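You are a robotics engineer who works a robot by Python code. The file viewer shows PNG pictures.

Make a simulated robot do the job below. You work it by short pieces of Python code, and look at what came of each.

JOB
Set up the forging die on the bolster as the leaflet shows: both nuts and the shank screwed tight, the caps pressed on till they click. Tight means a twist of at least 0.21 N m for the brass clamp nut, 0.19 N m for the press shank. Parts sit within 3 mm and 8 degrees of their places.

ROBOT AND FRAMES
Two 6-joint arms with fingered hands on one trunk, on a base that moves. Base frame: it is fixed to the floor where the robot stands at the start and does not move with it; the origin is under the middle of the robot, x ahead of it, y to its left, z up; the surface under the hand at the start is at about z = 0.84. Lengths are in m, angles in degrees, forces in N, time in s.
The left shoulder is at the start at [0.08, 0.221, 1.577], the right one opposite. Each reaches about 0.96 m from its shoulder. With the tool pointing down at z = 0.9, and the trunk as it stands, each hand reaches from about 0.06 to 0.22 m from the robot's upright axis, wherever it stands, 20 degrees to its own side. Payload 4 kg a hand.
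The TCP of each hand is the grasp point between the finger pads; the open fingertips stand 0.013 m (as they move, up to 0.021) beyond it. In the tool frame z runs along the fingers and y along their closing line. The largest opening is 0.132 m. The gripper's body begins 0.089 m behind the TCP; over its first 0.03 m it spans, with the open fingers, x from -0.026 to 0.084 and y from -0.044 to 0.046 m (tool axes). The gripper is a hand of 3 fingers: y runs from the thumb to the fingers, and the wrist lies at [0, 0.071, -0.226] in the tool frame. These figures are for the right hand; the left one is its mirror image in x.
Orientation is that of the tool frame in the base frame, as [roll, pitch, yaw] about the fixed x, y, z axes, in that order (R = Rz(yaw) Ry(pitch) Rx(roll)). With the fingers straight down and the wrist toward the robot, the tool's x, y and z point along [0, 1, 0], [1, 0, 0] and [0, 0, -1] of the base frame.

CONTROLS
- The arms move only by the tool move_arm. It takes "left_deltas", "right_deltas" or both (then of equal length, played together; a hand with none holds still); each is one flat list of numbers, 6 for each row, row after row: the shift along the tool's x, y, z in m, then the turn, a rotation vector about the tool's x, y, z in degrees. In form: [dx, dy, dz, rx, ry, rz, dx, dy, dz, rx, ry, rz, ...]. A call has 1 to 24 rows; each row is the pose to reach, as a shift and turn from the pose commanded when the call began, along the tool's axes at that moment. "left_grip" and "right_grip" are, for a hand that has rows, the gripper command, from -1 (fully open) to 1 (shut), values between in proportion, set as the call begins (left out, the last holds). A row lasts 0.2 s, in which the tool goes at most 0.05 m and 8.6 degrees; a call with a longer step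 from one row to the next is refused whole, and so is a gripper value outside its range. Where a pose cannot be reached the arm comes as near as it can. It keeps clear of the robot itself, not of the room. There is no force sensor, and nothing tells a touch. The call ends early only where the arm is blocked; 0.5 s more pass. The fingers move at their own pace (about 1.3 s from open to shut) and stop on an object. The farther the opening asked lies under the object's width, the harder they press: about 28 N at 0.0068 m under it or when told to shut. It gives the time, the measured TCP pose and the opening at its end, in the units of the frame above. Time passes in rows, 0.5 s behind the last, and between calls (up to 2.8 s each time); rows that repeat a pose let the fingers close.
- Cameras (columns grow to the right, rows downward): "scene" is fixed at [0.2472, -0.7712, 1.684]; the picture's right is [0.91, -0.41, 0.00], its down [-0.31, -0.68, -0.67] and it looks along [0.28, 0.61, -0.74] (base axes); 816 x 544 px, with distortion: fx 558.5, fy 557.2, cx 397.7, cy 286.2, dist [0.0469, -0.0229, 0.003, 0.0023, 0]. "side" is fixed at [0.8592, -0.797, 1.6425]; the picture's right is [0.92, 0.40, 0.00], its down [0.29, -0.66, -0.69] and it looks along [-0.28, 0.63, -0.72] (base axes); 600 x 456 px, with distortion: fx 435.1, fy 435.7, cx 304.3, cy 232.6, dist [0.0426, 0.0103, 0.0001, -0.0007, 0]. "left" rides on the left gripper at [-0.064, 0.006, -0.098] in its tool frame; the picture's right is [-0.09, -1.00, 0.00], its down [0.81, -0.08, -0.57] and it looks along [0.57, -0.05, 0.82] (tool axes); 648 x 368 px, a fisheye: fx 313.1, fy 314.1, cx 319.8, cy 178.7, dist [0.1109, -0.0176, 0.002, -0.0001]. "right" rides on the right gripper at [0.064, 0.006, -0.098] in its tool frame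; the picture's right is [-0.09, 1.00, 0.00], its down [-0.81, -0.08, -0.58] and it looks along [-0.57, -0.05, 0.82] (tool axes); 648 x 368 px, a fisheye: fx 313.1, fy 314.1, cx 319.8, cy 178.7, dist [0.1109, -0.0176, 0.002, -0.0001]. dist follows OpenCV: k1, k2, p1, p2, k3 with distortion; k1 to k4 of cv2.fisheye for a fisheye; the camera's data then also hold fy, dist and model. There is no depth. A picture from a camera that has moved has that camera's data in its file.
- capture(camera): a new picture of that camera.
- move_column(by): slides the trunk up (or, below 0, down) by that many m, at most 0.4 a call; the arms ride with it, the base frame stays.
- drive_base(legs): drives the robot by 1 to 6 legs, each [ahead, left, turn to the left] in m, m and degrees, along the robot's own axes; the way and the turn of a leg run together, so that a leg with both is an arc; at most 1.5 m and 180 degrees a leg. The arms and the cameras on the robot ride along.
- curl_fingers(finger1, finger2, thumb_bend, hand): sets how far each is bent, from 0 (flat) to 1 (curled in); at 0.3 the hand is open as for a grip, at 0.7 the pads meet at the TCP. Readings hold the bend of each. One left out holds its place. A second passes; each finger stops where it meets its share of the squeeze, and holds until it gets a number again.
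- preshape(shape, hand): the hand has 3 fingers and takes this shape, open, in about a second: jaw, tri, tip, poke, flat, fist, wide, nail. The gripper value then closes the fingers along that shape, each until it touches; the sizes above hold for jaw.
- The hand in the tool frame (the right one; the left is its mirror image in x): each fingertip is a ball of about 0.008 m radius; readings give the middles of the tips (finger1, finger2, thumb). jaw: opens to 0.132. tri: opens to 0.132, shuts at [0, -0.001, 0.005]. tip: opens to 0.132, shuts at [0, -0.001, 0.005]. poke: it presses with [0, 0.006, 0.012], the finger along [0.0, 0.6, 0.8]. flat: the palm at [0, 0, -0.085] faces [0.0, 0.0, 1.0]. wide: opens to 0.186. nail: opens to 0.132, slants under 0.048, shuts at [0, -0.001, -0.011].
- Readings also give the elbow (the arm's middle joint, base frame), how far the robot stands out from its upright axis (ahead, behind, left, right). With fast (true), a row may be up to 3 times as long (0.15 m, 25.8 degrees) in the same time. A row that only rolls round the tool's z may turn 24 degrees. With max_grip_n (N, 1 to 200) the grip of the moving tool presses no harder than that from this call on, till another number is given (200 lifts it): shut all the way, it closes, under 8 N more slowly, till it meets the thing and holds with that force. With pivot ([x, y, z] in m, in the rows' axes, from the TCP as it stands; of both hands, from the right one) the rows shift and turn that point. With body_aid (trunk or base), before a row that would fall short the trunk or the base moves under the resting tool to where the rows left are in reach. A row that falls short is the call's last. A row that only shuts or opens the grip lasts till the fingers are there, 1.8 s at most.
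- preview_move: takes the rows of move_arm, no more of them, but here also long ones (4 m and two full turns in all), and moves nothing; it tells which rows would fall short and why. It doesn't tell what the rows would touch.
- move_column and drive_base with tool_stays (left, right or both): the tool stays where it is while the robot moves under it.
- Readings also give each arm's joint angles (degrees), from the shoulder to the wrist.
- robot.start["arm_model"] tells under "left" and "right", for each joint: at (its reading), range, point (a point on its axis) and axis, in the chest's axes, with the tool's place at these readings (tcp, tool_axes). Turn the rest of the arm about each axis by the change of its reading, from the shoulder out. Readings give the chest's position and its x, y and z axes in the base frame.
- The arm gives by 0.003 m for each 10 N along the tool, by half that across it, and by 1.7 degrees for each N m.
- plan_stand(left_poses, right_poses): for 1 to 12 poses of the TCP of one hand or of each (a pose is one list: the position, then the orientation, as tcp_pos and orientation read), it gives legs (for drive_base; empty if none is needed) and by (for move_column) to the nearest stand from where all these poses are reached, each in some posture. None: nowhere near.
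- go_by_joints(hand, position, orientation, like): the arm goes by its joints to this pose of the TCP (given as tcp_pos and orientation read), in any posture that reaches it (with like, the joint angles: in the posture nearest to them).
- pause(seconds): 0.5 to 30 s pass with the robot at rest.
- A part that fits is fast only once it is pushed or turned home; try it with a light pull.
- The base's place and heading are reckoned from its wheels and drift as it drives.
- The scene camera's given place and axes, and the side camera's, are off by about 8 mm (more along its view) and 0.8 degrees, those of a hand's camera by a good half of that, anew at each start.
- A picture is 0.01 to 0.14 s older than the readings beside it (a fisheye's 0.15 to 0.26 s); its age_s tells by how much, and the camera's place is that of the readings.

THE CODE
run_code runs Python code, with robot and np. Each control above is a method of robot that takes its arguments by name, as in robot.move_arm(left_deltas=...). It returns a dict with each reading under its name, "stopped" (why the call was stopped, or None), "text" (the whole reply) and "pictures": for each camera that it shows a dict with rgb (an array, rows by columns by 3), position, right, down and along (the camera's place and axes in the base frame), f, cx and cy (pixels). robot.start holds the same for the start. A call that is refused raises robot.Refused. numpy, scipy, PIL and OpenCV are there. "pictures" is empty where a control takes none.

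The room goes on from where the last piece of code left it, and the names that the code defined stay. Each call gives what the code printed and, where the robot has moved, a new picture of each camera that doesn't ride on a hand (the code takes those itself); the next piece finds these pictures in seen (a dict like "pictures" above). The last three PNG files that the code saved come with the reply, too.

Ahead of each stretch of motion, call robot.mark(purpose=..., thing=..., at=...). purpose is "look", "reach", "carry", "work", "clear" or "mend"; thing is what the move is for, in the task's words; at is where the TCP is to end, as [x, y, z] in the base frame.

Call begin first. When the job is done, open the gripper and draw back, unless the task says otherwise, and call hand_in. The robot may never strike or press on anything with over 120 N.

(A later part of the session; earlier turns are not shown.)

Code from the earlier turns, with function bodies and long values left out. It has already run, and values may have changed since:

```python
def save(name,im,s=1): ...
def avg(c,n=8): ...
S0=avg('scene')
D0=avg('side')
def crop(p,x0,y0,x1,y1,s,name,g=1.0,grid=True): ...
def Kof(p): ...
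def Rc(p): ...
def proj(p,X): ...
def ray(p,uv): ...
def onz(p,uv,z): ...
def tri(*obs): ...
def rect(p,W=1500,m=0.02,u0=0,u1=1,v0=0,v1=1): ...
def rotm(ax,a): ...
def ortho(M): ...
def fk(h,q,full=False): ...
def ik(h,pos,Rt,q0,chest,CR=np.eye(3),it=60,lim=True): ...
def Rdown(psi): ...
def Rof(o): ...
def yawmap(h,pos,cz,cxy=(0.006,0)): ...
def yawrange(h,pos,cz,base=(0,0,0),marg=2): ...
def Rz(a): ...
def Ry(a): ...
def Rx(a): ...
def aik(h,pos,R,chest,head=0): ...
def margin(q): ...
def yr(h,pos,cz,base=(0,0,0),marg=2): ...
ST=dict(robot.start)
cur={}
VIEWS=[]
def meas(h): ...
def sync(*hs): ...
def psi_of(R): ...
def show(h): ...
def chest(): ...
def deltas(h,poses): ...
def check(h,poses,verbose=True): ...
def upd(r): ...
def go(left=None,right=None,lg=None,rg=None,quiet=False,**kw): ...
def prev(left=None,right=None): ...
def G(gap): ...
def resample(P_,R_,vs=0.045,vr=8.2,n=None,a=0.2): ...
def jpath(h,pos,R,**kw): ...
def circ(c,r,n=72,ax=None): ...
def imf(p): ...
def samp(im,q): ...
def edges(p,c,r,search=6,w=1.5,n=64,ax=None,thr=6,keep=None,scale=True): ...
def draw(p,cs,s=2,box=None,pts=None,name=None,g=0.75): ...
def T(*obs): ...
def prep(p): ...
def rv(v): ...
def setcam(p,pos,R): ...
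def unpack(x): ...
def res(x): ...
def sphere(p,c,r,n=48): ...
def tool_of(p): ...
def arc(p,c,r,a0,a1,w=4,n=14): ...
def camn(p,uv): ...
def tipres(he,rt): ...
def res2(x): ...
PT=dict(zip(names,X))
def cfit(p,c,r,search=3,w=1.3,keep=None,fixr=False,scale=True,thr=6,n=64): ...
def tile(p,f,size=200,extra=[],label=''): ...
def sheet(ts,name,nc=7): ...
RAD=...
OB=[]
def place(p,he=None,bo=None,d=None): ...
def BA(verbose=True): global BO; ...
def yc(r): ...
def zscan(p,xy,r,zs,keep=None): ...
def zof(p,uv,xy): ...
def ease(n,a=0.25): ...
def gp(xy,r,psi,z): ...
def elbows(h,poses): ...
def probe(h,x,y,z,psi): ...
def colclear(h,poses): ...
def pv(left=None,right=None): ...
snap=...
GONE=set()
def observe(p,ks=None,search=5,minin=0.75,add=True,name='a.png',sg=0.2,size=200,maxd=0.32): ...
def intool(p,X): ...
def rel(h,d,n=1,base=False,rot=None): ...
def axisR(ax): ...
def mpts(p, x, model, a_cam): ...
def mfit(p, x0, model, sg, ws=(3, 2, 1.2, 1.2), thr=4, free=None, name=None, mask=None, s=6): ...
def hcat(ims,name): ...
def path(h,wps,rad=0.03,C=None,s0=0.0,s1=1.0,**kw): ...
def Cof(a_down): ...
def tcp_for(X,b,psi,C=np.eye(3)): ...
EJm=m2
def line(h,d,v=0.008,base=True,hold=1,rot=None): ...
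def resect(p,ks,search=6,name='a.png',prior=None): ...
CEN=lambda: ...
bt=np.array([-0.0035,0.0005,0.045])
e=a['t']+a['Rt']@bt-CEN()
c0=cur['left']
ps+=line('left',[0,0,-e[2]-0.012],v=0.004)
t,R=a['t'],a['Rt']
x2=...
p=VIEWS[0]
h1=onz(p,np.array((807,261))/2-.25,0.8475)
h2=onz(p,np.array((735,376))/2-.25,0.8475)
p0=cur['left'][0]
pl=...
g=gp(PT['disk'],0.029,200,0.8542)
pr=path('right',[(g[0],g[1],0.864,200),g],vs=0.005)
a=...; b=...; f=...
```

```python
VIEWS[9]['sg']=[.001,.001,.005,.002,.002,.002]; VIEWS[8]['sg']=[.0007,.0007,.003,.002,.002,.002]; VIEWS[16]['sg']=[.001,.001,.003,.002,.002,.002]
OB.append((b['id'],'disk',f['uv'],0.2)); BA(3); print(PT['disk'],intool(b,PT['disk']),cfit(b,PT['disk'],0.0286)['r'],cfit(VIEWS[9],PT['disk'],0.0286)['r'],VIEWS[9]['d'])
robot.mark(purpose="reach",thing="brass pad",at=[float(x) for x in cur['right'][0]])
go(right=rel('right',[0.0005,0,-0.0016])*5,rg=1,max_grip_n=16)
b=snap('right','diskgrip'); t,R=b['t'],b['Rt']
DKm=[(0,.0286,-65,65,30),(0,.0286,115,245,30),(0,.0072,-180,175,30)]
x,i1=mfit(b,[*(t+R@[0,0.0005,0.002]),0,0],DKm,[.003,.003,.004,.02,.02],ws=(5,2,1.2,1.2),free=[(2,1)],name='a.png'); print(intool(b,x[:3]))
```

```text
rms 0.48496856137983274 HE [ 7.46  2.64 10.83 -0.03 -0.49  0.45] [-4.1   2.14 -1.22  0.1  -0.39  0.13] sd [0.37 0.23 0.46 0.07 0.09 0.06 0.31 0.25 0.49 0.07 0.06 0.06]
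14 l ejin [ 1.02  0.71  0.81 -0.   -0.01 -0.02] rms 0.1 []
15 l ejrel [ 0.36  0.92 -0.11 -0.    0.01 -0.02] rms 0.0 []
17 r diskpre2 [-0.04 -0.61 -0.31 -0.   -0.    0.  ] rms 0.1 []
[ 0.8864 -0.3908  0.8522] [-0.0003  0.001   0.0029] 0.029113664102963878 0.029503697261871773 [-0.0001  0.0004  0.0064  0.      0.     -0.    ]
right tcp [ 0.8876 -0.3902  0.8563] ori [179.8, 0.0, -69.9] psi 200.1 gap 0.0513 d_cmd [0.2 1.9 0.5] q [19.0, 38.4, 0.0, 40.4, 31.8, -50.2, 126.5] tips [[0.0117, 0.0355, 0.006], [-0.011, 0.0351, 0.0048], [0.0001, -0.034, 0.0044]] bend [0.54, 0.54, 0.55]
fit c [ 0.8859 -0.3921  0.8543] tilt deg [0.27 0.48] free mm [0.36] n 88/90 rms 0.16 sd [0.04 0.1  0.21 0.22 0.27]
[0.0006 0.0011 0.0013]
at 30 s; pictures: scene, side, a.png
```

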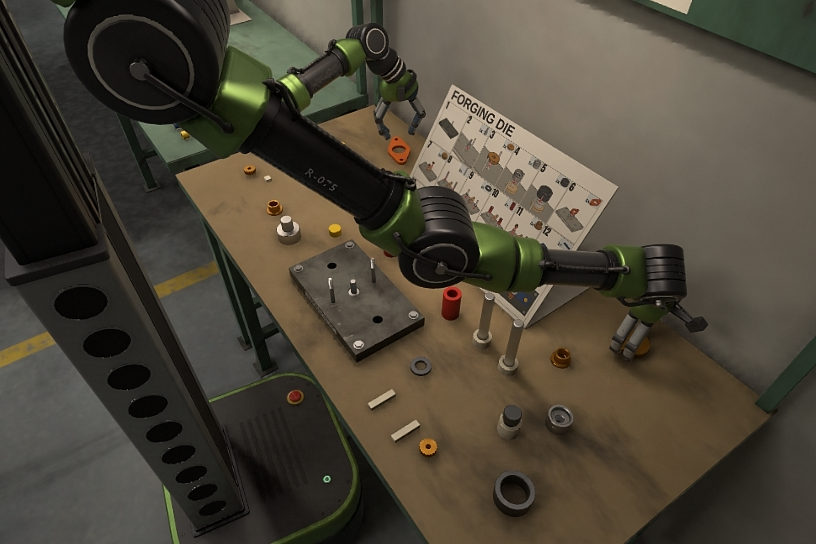

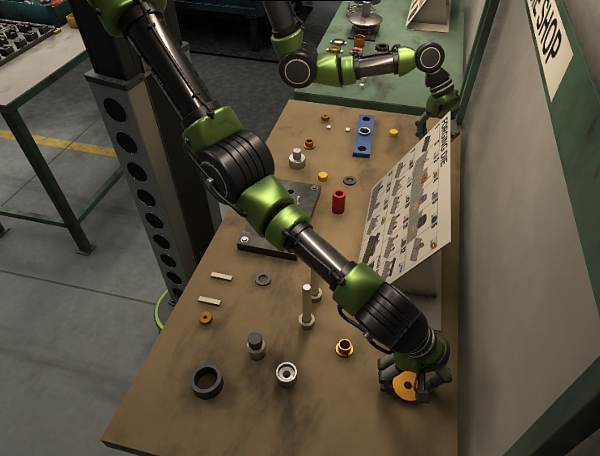

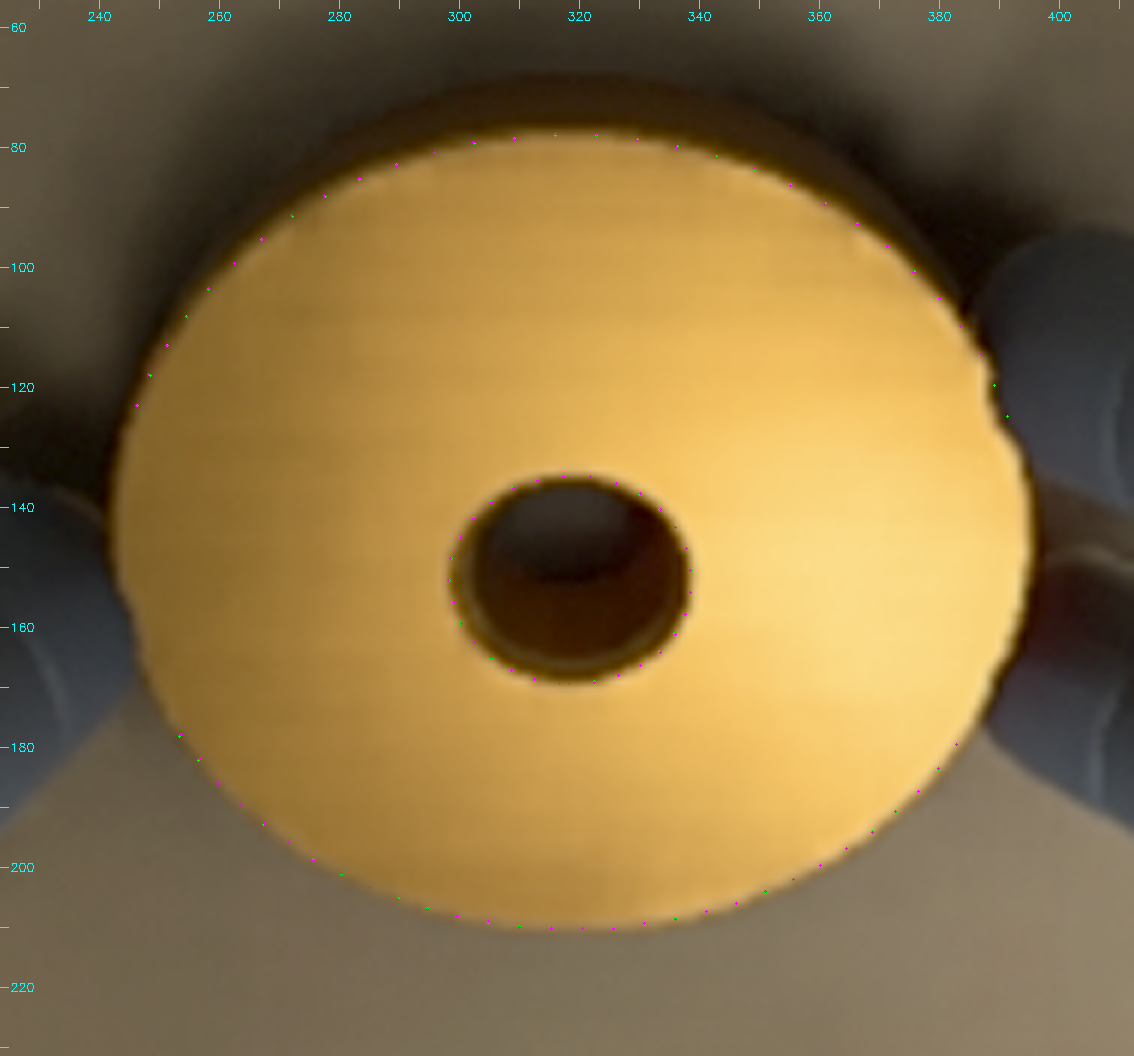

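```python
GONE.add('disk')
bD=np.array([0.0,0.0013,0.012]); AX=99.35; PR=AX+180
p0=cur['right'][0]; w=tcp_for(PT['ejtop']+[0,0,0.006],bD,PR)
pr=path('right',[(p0[0]-0.005,p0[1],0.93,200),(0.80,-0.375,1.005,208),(0.62,-0.28,1.005,240),(w[0]+0.005,w[1]-0.03,0.975,PR),(w[0],w[1],0.95,PR),w],rad=[0.04,0.05,0.06,0.03,0.02],vs=0.048,a=0.15)
print(np.array([p for p,R in pr]))
if pv(right=pr):
    robot.mark(purpose="carry",thing="brass pad",at=[float(w[0]),float(w[1]),0.878])
    go(right=pr+[pr[-1]]*2)
    b=snap('right','diskhover')
    draw(b,[(PT[k],RAD[k]) for k in ['holeL','holeR','stud1','stud2']]+[(PT['ejtop'],.005)],2,name='r.png')
```

```text
[[ 0.8858 -0.3921  0.8787]
 [ 0.8794 -0.3913  0.9186]
 [ 0.8539 -0.3862  0.9559]
 [ 0.8195 -0.3784  0.9854]
 [ 0.7799 -0.3636  1.0029]
 [ 0.739  -0.3428  1.005 ]
 [ 0.6983 -0.3213  1.005 ]
 [ 0.6577 -0.2996  1.0049]
 [ 0.6202 -0.2732  1.0029]
 [ 0.5882 -0.241   0.9983]
 [ 0.5596 -0.2063  0.9923]
 [ 0.5311 -0.1715  0.9863]
 [ 0.5027 -0.1367  0.9803]
 [ 0.4779 -0.1008  0.9695]
 [ 0.4727 -0.0777  0.9442]
 [ 0.4724 -0.0759  0.9228]
 [ 0.4724 -0.0759  0.915 ]]
right rows 17 min margin 4.4 at 10 step 0.046 7.9 jump 14
   column 0.131 elbow z 1.081
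every row is in reach
right tcp [ 0.4711 -0.0753  0.9138] ori [-179.9, -0.1, 9.3] psi 279.3 gap 0.0497 d_cmd [-1.3  0.6 -1.2] q [-19.1, -22.2, 0.0, 126.2, 39.4, -94.4, 106.3] tips [[0.0123, 0.0341, 0.0049], [-0.0121, 0.0338, 0.0049], [0.0001, -0.0329, 0.004]] bend [0.54, 0.54, 0.56]
at 35 s; pictures: scene, side, r.png
```

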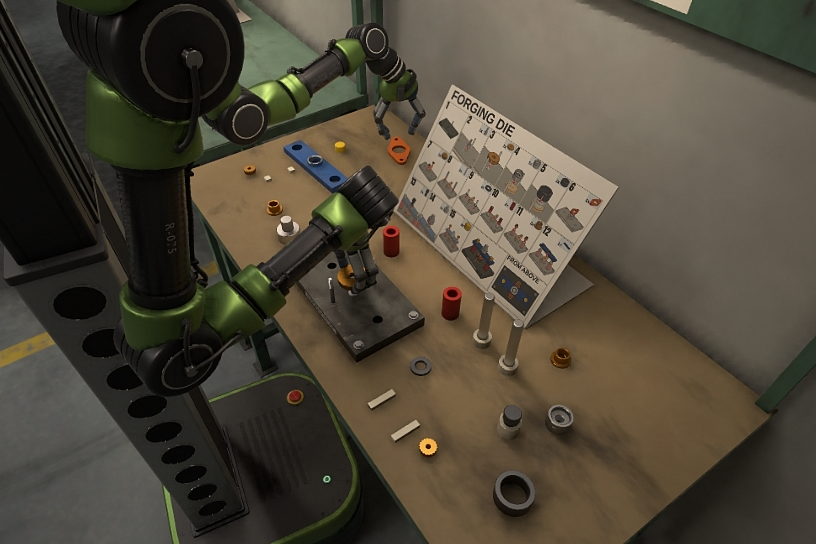

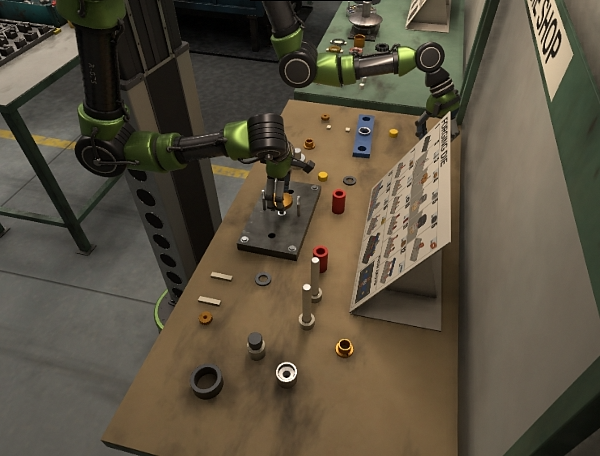

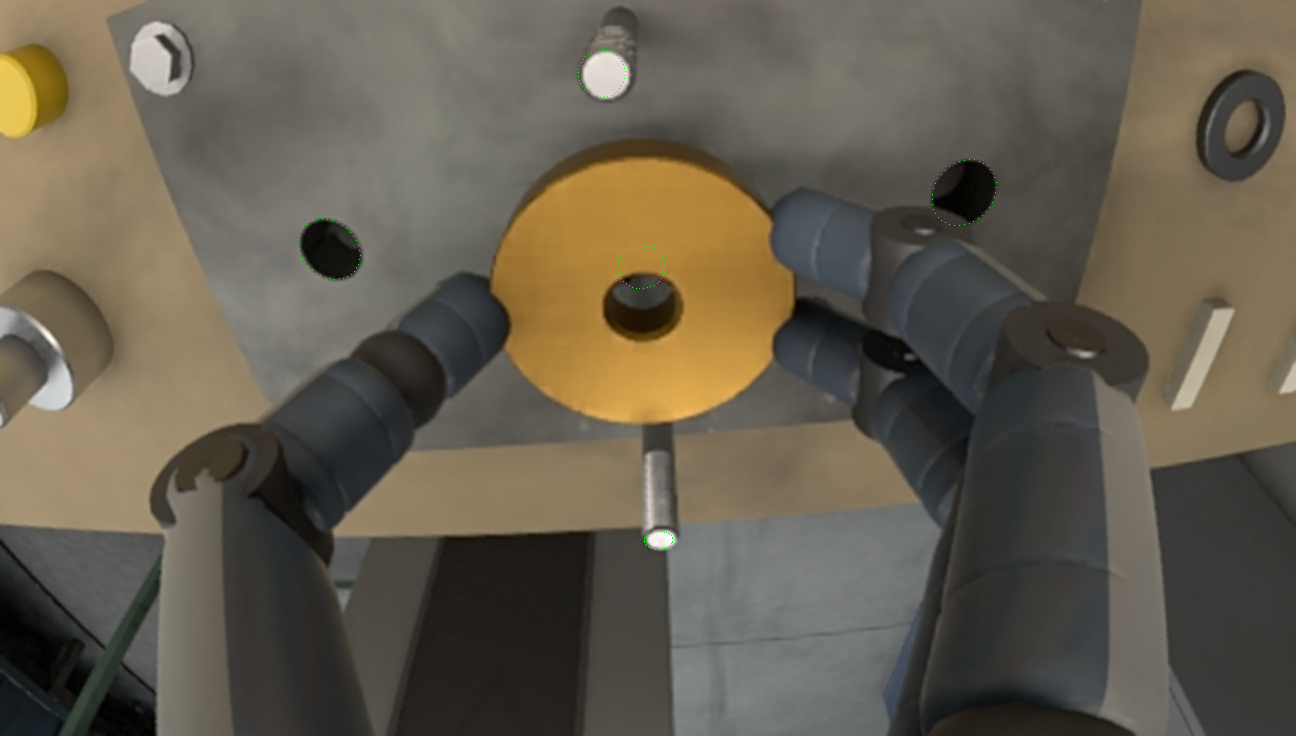

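```python
EJoff=np.array([0.0006,-0.0003,0.0311])
BK=['holeL','holeR','stud1','stud2']
resect(b,BK+['washR'],search=4)
def held(p,model,b0,sg=[.003,.003,.003,.03,.03],ws=(4,2,1.2,1.2),name='b.png',**kw):
    t,R=p['t'],p['Rt']; ax=-R[:,2]
    x,im=mfit(p,[*(t+R@np.array(b0)),ax[0]/ax[2],ax[1]/ax[2]],model,sg,ws=ws,name=name,**kw)
    ax=np.array([x[3],x[4],1]); ax/=np.linalg.norm(ax); print('in tool',np.round(intool(p,x[:3])*1000,2),'axis',R.T@ax); return x[:3],ax,x
DKm=[(0,.0288,-65,65,30),(0,.0288,115,245,30),(0,.0076,-180,175,30),(-.010,.0295,-45,45,14)]
c,ax,x=held(b,DKm,[0,0.002,0.002],free=[(2,1),(3,0)])
print('bore-ejector',c-0.01*ax-CEN()-EJoff)
```

```text
holeL off [-0.19 -0.58] dia 18.22 inl 1.00
  holeR off [-0.06  0.11] dia 18.27 inl 0.80
  stud1 off [ 0.35 -0.52] dia 6.08 inl 0.98
  stud2 off [-0.16 -0.58] dia 5.99 inl 1.00
rms 0.48253742309106423 HE [ 7.41  2.58 10.8  -0.06 -0.47  0.45] [-4.09  2.06 -1.25  0.07 -0.39  0.13] sd [0.35 0.22 0.46 0.06 0.08 0.06 0.31 0.23 0.48 0.06 0.06 0.06]
view 19 d [ 0.28  0.44  0.48 -0.07 -0.02 -0.02] true-cmd [-0.34  0.72 -0.41]
fit c [ 0.4718 -0.077   0.9121] tilt deg [ 0.24 -0.69] free mm [ 0.05 -0.34] n 98/104 rms 0.20 sd [0.1  0.04 0.21 0.29 0.21]
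in tool [-0.56  1.83  2.51] axis [ 0.0029  0.0126 -0.9999]
bore-ejector [-0.0009 -0.0001  0.0045]
at 35 s; pictures: a.png, b.png
```

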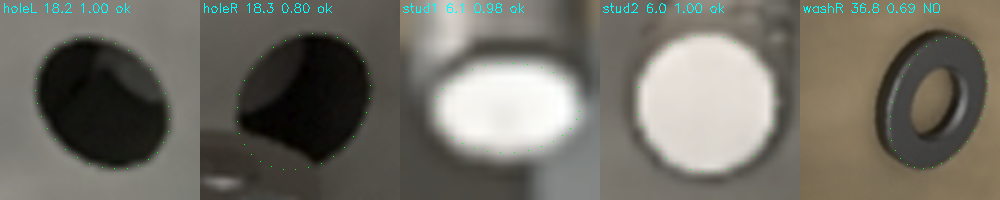

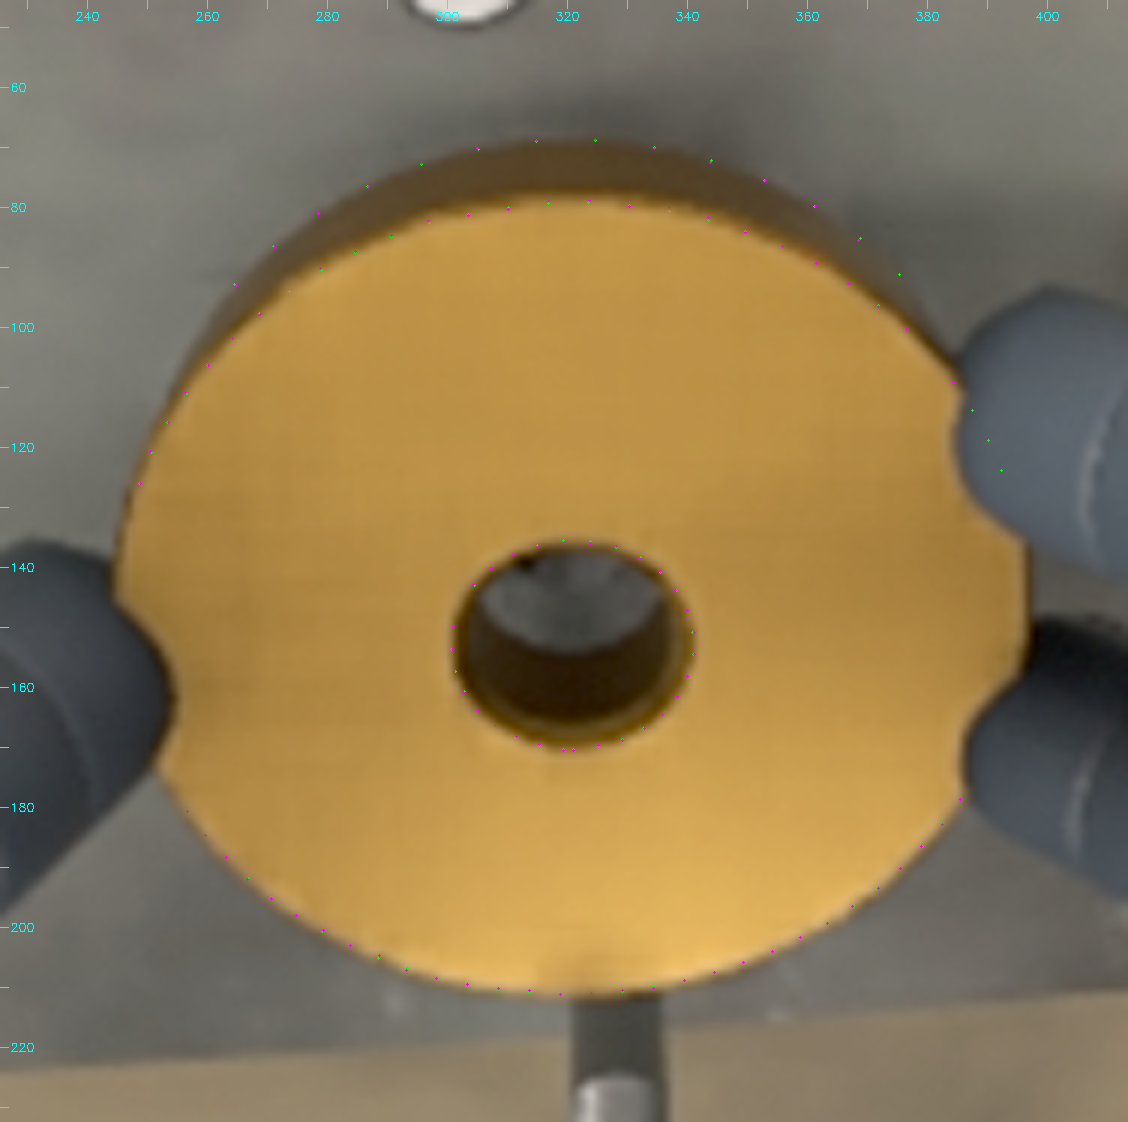

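```python
def seq(h,*segs,hold=1):
    c0=cur[h]; ps=[]
    for d,v in segs:
        ps+=line(h,d,v=v,hold=0); cur[h]=ps[-1]
    cur[h]=c0; return ps+[ps[-1]]*hold
go(right=seq('right',([0.0007,0.0001,-0.002],0.003),([0,0,-0.012],0.004)))
b=snap('right','diskon'); resect(b,BK,search=4)
c,ax,x=held(b,DKm,[-0.0005,0.002,0.0025]); print(c-CEN())
```

```text
right tcp [ 0.4732 -0.0753  0.9004] ori [-179.9, -0.1, 9.3] psi 279.3 gap 0.0497 d_cmd [ 0.1  0.5 -0.6] q [-19.1, -22.5, 0.0, 123.9, 39.3, -92.6, 104.7] tips [[0.0123, 0.0341, 0.0049], [-0.0121, 0.0338, 0.0049], [0.0001, -0.0329, 0.004]] bend [0.54, 0.54, 0.56]
  holeL off [ 0.56 -0.55] dia 18.15 inl 1.00
  holeR off [0.37 0.72] dia 18.19 inl 0.78
  stud1 off [1.45 0.16] dia 6.02 inl 0.97
  stud2 off [ 0.16 -0.11] dia 5.92 inl 1.00
rms 0.4791902557354938 HE [ 7.43  2.57 10.8  -0.06 -0.48  0.46] [-4.07  2.04 -1.26  0.06 -0.39  0.13] sd [0.34 0.22 0.46 0.06 0.07 0.06 0.3  0.23 0.48 0.06 0.06 0.06]
view 20 d [-0.    0.01  0.93 -0.03  0.03  0.01] true-cmd [-0.29  0.16  0.82]
fit c [ 0.4726 -0.0775  0.8995] tilt deg [ 0.24 -0.81] free mm [] n 100/104 rms 0.22 sd [0.07 0.04 0.15 0.23 0.22]
in tool [-0.47  1.83  2.33] axis [ 0.0025  0.0141 -0.9999]
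[ 0.0006 -0.001   0.0331]
at 36 s; pictures: scene, side, a.png, b.png
```

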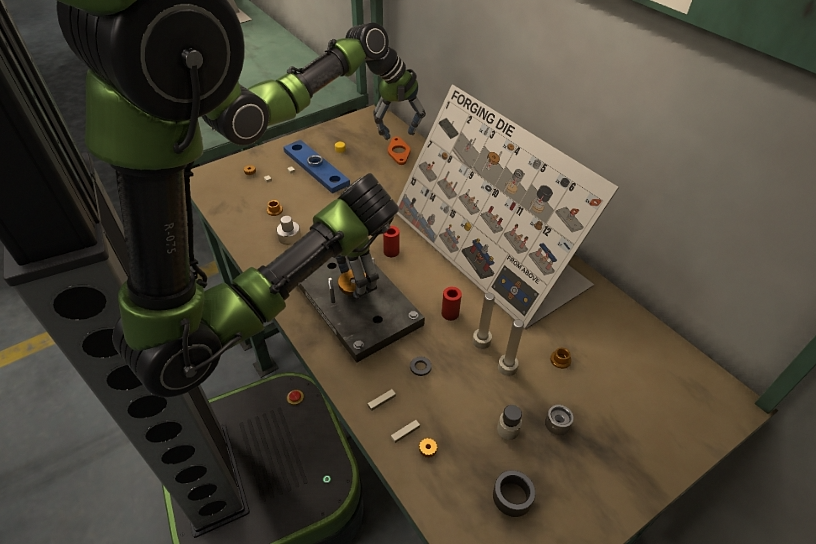

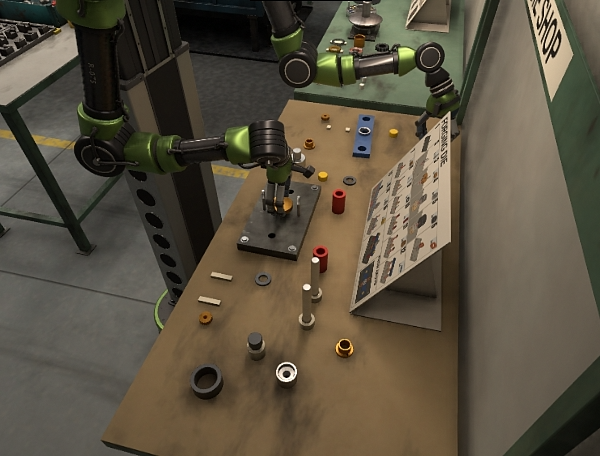

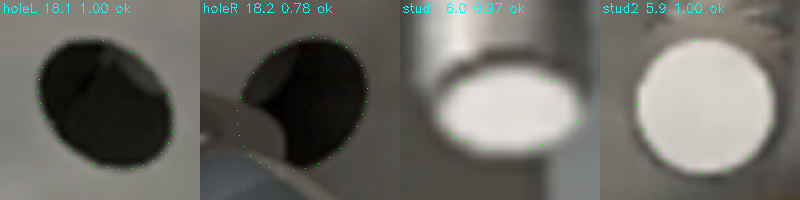

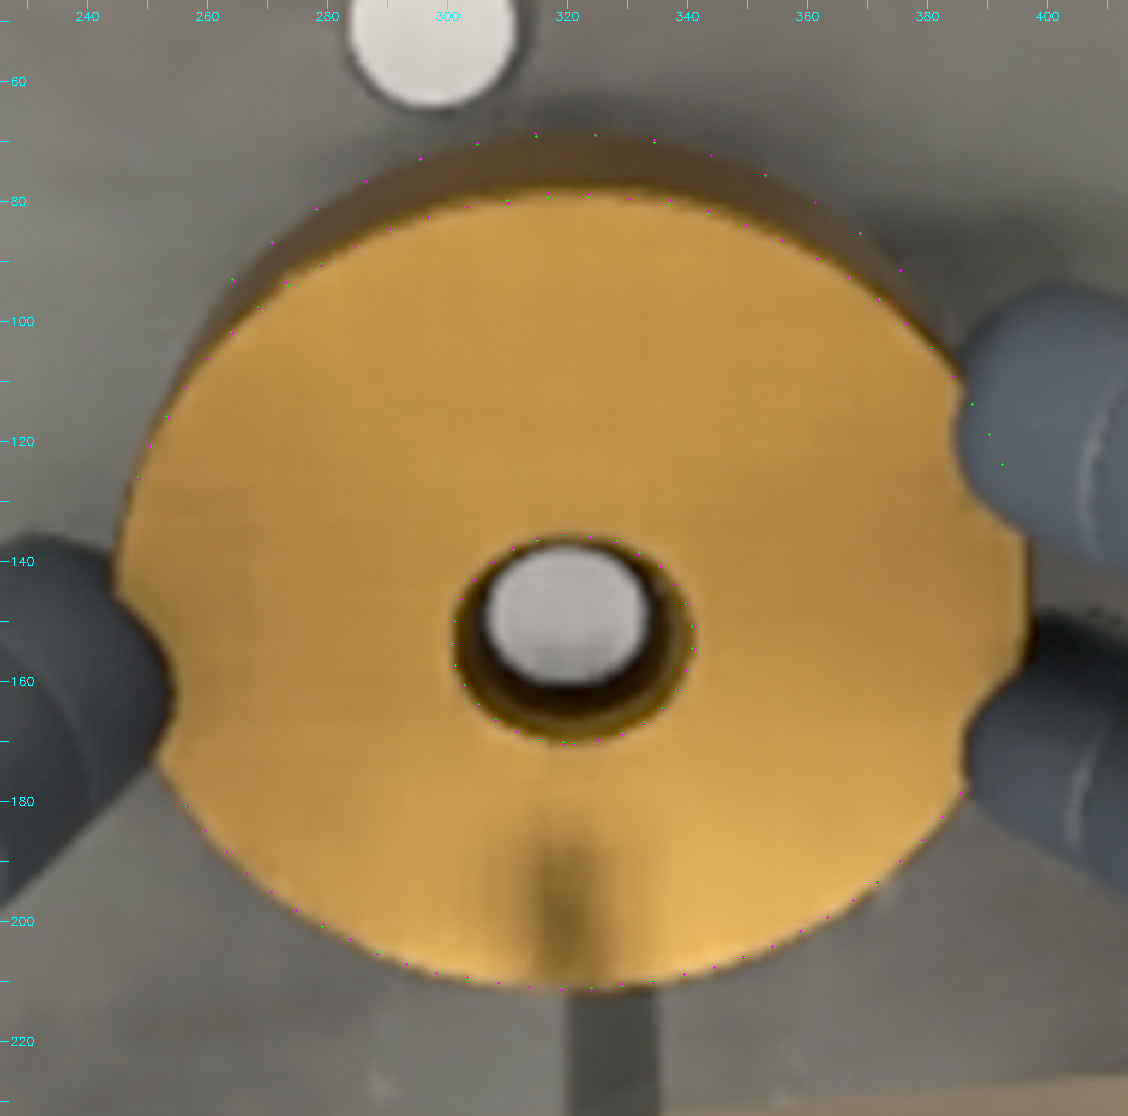

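```python
go(right=seq('right',([-0.0004,0.0008,-0.0210],0.006),hold=0))
robot.mark(purpose="clear",thing="brass pad",at=[0.472,-0.076,0.95])
go(right=rel('right',[0,0,0])*2,rg=G(0.072))
b=snap('right','diskrel'); resect(b,BK,search=4)
x,im=mfit(b,[*(CEN()+[0,0,.011]),0,0],[(0,.0288,-180,175,60),DKm[3]],[.003,.003,.003,.02,.02],ws=(4,2,1.2)); print('disk',x[:3]-CEN()); DKoff=x[:3]-CEN()
x,im2=mfit(b,[*(CEN()+EJoff),0,0],EJm[:1],[.003,.003,.0004,.001,.001],ws=(4,2,1.2)); print('ej',x[:3]-CEN()); EJoff=x[:3]-CEN()
hcat([im,im2],'b.png')
```

```text
right tcp [ 0.4724 -0.0743  0.8807] ori [-179.9, -0.1, 9.3] psi 279.3 gap 0.0497 d_cmd [-0.3  0.7  0.7] q [-19.2, -22.6, 0.0, 120.6, 39.3, -89.8, 102.6] tips [[0.0123, 0.0341, 0.0049], [-0.0121, 0.0338, 0.0049], [0.0001, -0.0329, 0.004]] bend [0.55, 0.54, 0.56]
right tcp [ 0.4725 -0.0749  0.8792] ori [-179.9, -0.1, 9.3] psi 279.3 gap 0.072 d_cmd [-0.2  0.1 -0.8] q [-19.2, -22.7, 0.0, 120.6, 39.3, -89.7, 102.5] tips [[0.0116, 0.0438, 0.0045], [-0.0121, 0.0455, 0.005], [-0.0008, -0.0453, 0.0039]] bend [0.48, 0.48, 0.48]
  holeL off [-0.74 -0.2 ] dia 18.32 inl 1.00
  stud1 off [-1.   -0.62] dia 6.12 inl 1.00
  stud2 off [-0.47 -0.41] dia 5.97 inl 1.00
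rms 0.47618425554829175 HE [ 7.43  2.57 10.81 -0.06 -0.48  0.45] [-4.07  2.03 -1.26  0.06 -0.39  0.13] sd [0.34 0.22 0.46 0.06 0.07 0.06 0.3  0.22 0.48 0.06 0.06 0.06]
view 21 d [ 0.38  0.43 -0.29 -0.03 -0.01 -0.05] true-cmd [-0.36 -0.49 -0.95]
fit c [ 0.4723 -0.0769  0.8772] tilt deg [ 0.34 -0.01] free mm [] n 65/74 rms 0.22 sd [0.06 0.05 0.13 0.24 0.26]
disk [ 0.0003 -0.0003  0.0108]
fit c [ 0.4733 -0.0767  0.8975] tilt deg [-0. -0.] free mm [] n 40/40 rms 0.16 sd [0.23 0.04 0.3  0.06 0.06]
ej [ 0.0013 -0.0002  0.0311]
at 39 s; pictures: scene, side, a.png, b.png
```

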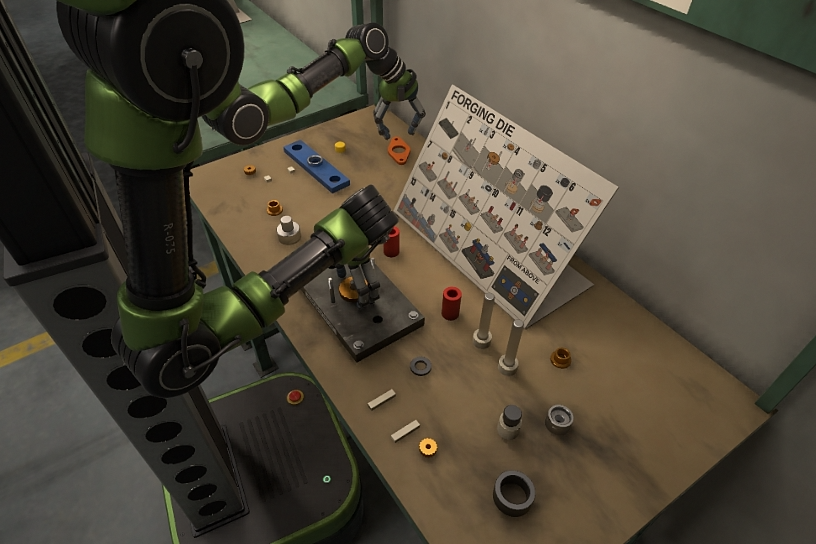

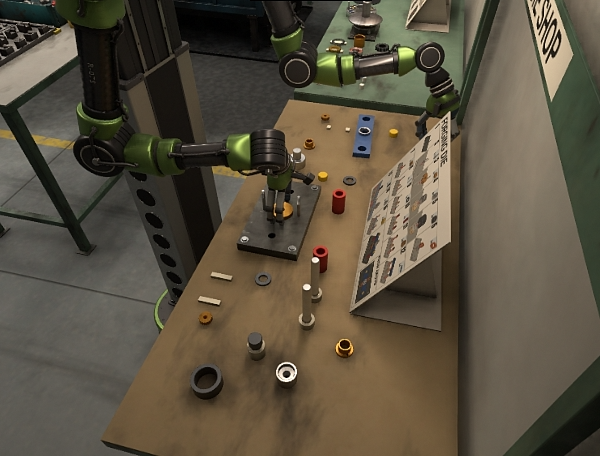

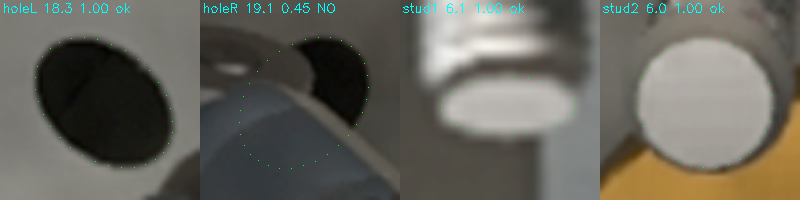

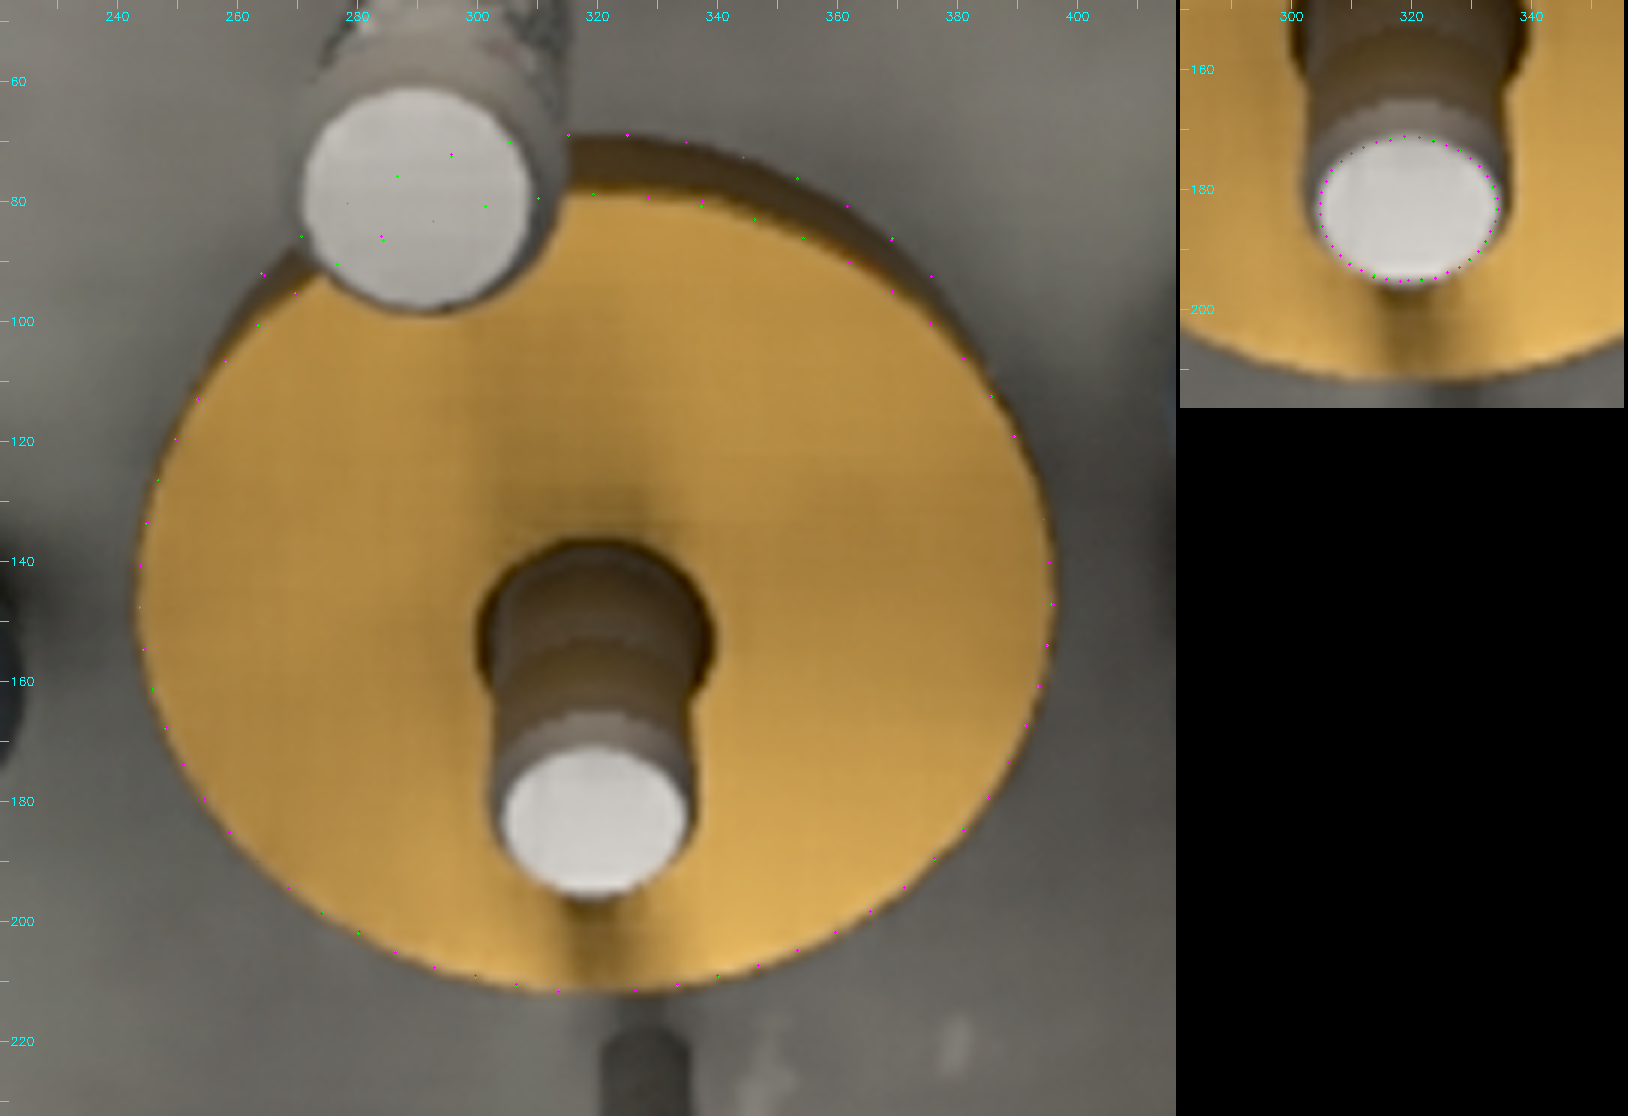

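```python
p0=cur['right'][0]; g=gp(PT['die'],0.0205,228,0.864)
pr=path('right',[(p0[0],p0[1],0.955,PR),(0.50,-0.26,0.96,268),(0.59,-0.43,0.95,240),(g[0],g[1],0.92,228),g],rad=[0.035,0.08,0.06,0.03],vs=0.048,a=0.2)
if pv(right=pr):
    robot.mark(purpose="reach",thing="die insert",at=[float(x) for x in g[:3]])
    go(right=pr+[pr[-1]]*2,rg=G(0.066))
    b=snap('right','diepre')
    draw(b,[(PT[k],RAD[k]) for k in ['die','punch','bushR','ring']],2,name='r.png')
    b['sg']=[.0007,.0007,.002,.002,.002,.002]
    o=observe(b,['die','punch','bushR','ring','pil2'],search=5); BA(1+1); print(intool(b,PT['die']),b['t']-b['cmd'][0])
```

```text
right rows 15 min margin -6.3 at 6 step 0.047 6.9 jump 11
   column 0.105 elbow z 1.080
right hand would fall short: row 5, 6, 7, 8, 9, 10 (row 5: joint 5 at its end (1 is at the shoulder); short by 0.007 m and 0.0 degrees; another posture of the arm reaches the last pose; with body_aid the robot looks for a place from which the rows are in reach)
at 39 s; pictures: scene, side
```

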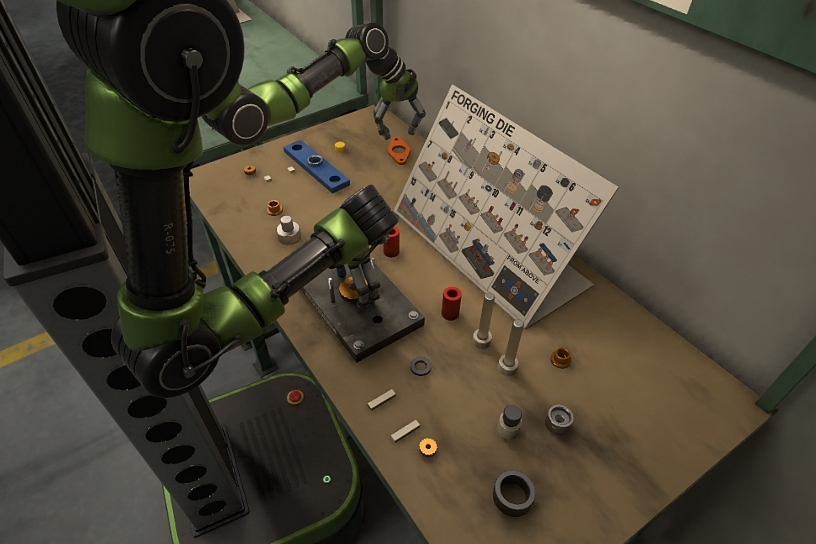

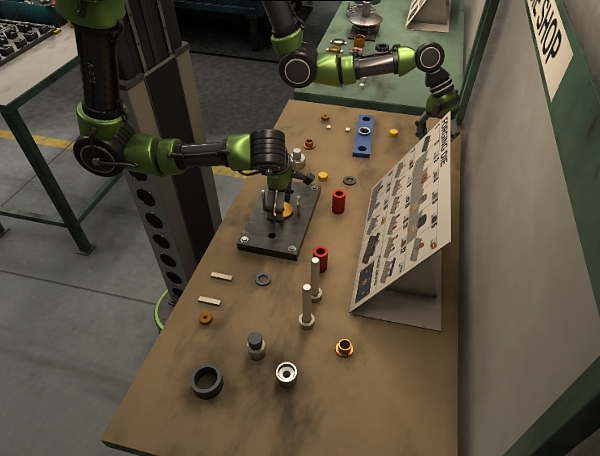

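```python
def column(by):
    z0=ST['chest position'][2]; r=upd(robot.move_column(by=by))
    for h in cur: cur[h]=(cur[h][0]+[0,0,by],cur[h][1]); show(h)
    print(ST['chest position'],ST['trunk travel left (down, up)'])
column(0.12)
g=gp(PT['die'],0.0205,228,0.864)
pr=path('right',[(0.50,-0.26,0.985,262),(0.59,-0.43,0.955,238),(g[0],g[1],0.92,228),g],rad=[0.08,0.06,0.03],vs=0.048,a=0.2)
if pv(right=pr):
    robot.mark(purpose="reach",thing="die insert",at=[float(x) for x in g[:3]])
    go(right=pr+[pr[-1]]*2,rg=G(0.066))
    b=snap('right','diepre')
    draw(b,[(PT[k],RAD[k]) for k in ['die','punch','bushR','ring']],2,name='r.png')
    b['sg']=[.0007,.0007,.002,.002,.002,.002]
    o=observe(b,['die','punch','bushR','ring','pil2'],search=5); BA(1+1); print(intool(b,PT['die']),b['t']-b['cmd'][0])
```

```text
left tcp [0.7636 0.3455 1.0188] ori [179.9, -0.2, -106.8] psi 163.2 gap 0.045 d_cmd [-0.4  0.5 -1.2] q [18.7, 12.2, 0.0, 88.9, 23.7, -68.6, 142.3] tips [[-0.0121, 0.0295, 0.0049], [0.0122, 0.03, 0.0052], [0.0005, -0.0315, 0.0035]] bend [0.56, 0.56, 0.56]
right tcp [ 0.4727 -0.0738  0.9982] ori [-179.9, -0.1, 9.3] psi 279.3 gap 0.0715 d_cmd [ 0.   1.2 -1.8] q [-19.2, -22.6, 0.0, 120.3, 39.3, -89.6, 102.4] tips [[0.0116, 0.0438, 0.0045], [-0.0119, 0.0441, 0.0052], [-0.0008, -0.0453, 0.0039]] bend [0.48, 0.48, 0.48]
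[0.1834, -0.0007, 1.5768] [-0.829, 0.011]
right rows 14 min margin 9.6 at 5 step 0.045 5.6 jump 11
   column 0.092 elbow z 1.201
every row is in reach
right tcp [ 0.6718 -0.4668  0.8625] ori [179.9, 0.2, -41.6] psi 228.4 gap 0.065 d_cmd [-0.2 -1.4 -1.5] q [39.2, 18.6, 0.0, 53.1, 41.8, -74.6, 79.7] tips [[0.012, 0.0414, 0.0044], [-0.0122, 0.0399, 0.0054], [-0.0001, -0.0423, 0.0037]] bend [0.5, 0.5, 0.5]
  die off [ 0.1  -2.22] dia 38.85 inl 1.00
  punch off [-5.76  1.32] dia 27.29 inl 0.92
  bushR off [-0.89 -4.67] dia 18.12 inl 0.80
rms 0.5003595209069026 HE [ 7.46  2.57 10.83 -0.07 -0.48  0.45] [-4.05  2.05 -1.31  0.07 -0.38  0.12] sd [0.34 0.22 0.45 0.06 0.07 0.06 0.3  0.22 0.48 0.06 0.06 0.06]
21 r diskrel [ 0.23  0.29 -0.39 -0.04 -0.01 -0.06] rms 0.1 []
22 r diepre [ 0.28  1.27  1.47  0.07 -0.09  0.12] rms 0.2 []
[-0.0002  0.0009 -0.0041] [-0.     -0.0004  0.0002]
at 44 s; pictures: scene, side, r.png, a.png
```

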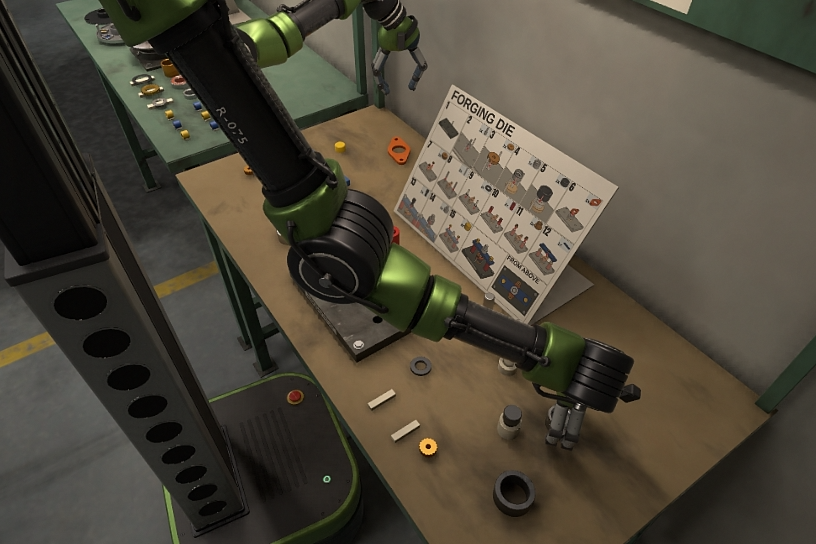

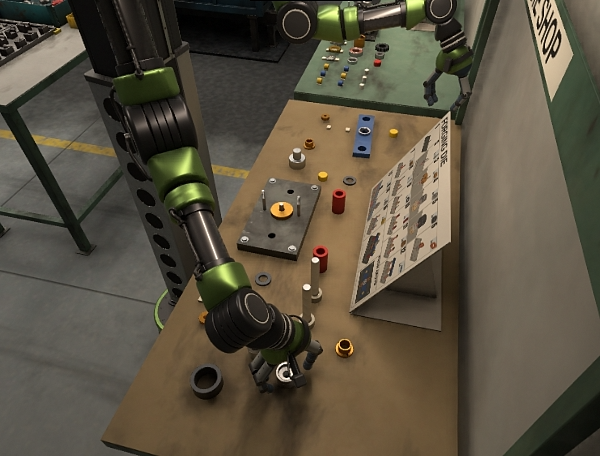

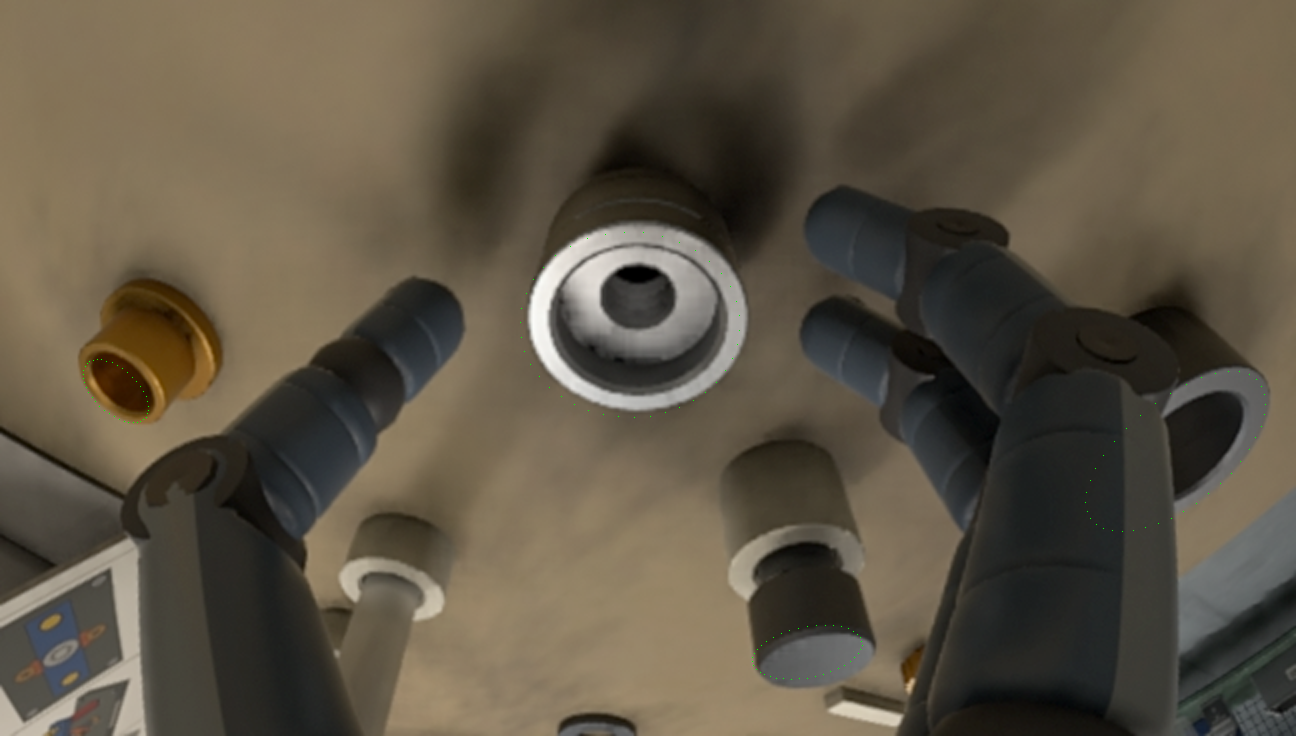

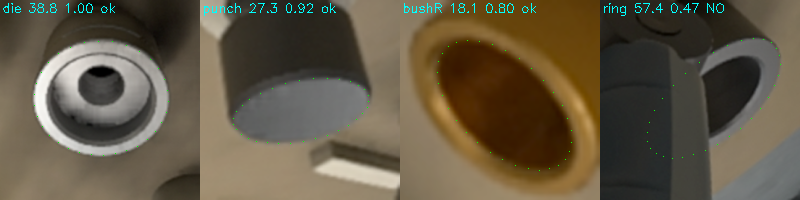

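```python
OB[:]=[o for o in OB if not(o[0]==22 and o[1]=='bushR')]
GONE.add('die')
DIm=[(0,.0198,-180,175,50),(0,.0158,-180,175,40),(-.026,.0207,-50,50,14)]
x,im=mfit(b,[*PT['die'],0,0],DIm,[.001,.001,.0002,1e-4,1e-4],free=[(0,1),(1,1),(2,0)]); 
DIm=[(0,.0198+x[5],-180,175,50),(0,.0158+x[6],-180,175,40),(-.026+x[7],.0207,-50,50,14)]
go(right=rel('right',[0,0,0])*5,rg=1,max_grip_n=14)
b=snap('right','diegrip'); c,ax,x=held(b,DIm,[0,0.001,-0.004])
```

```text
fit c [ 0.6713 -0.4663  0.8683] tilt deg [ 0. -0.] free mm [-0.07  0.44  0.43] n 94/104 rms 0.21 sd [0.09 0.1  0.2  0.01 0.01]
right tcp [ 0.672  -0.4663  0.8623] ori [179.8, 0.1, -42.1] psi 227.9 gap 0.0339 d_cmd [-0.  -0.9 -1.7] q [39.1, 18.5, 0.0, 53.3, 41.7, -74.3, 80.2] tips [[0.0115, 0.0233, 0.005], [-0.0113, 0.0242, 0.0048], [0.0002, -0.0249, 0.0033]] bend [0.61, 0.61, 0.59]
fit c [ 0.6707 -0.4664  0.8688] tilt deg [-0.16 -0.43] free mm [] n 98/104 rms 0.19 sd [0.05 0.05 0.11 0.19 0.23]
in tool [-0.41  0.77 -6.02] axis [ 0.0016  0.0105 -0.9999]
at 47 s; pictures: scene, side, b.png
```

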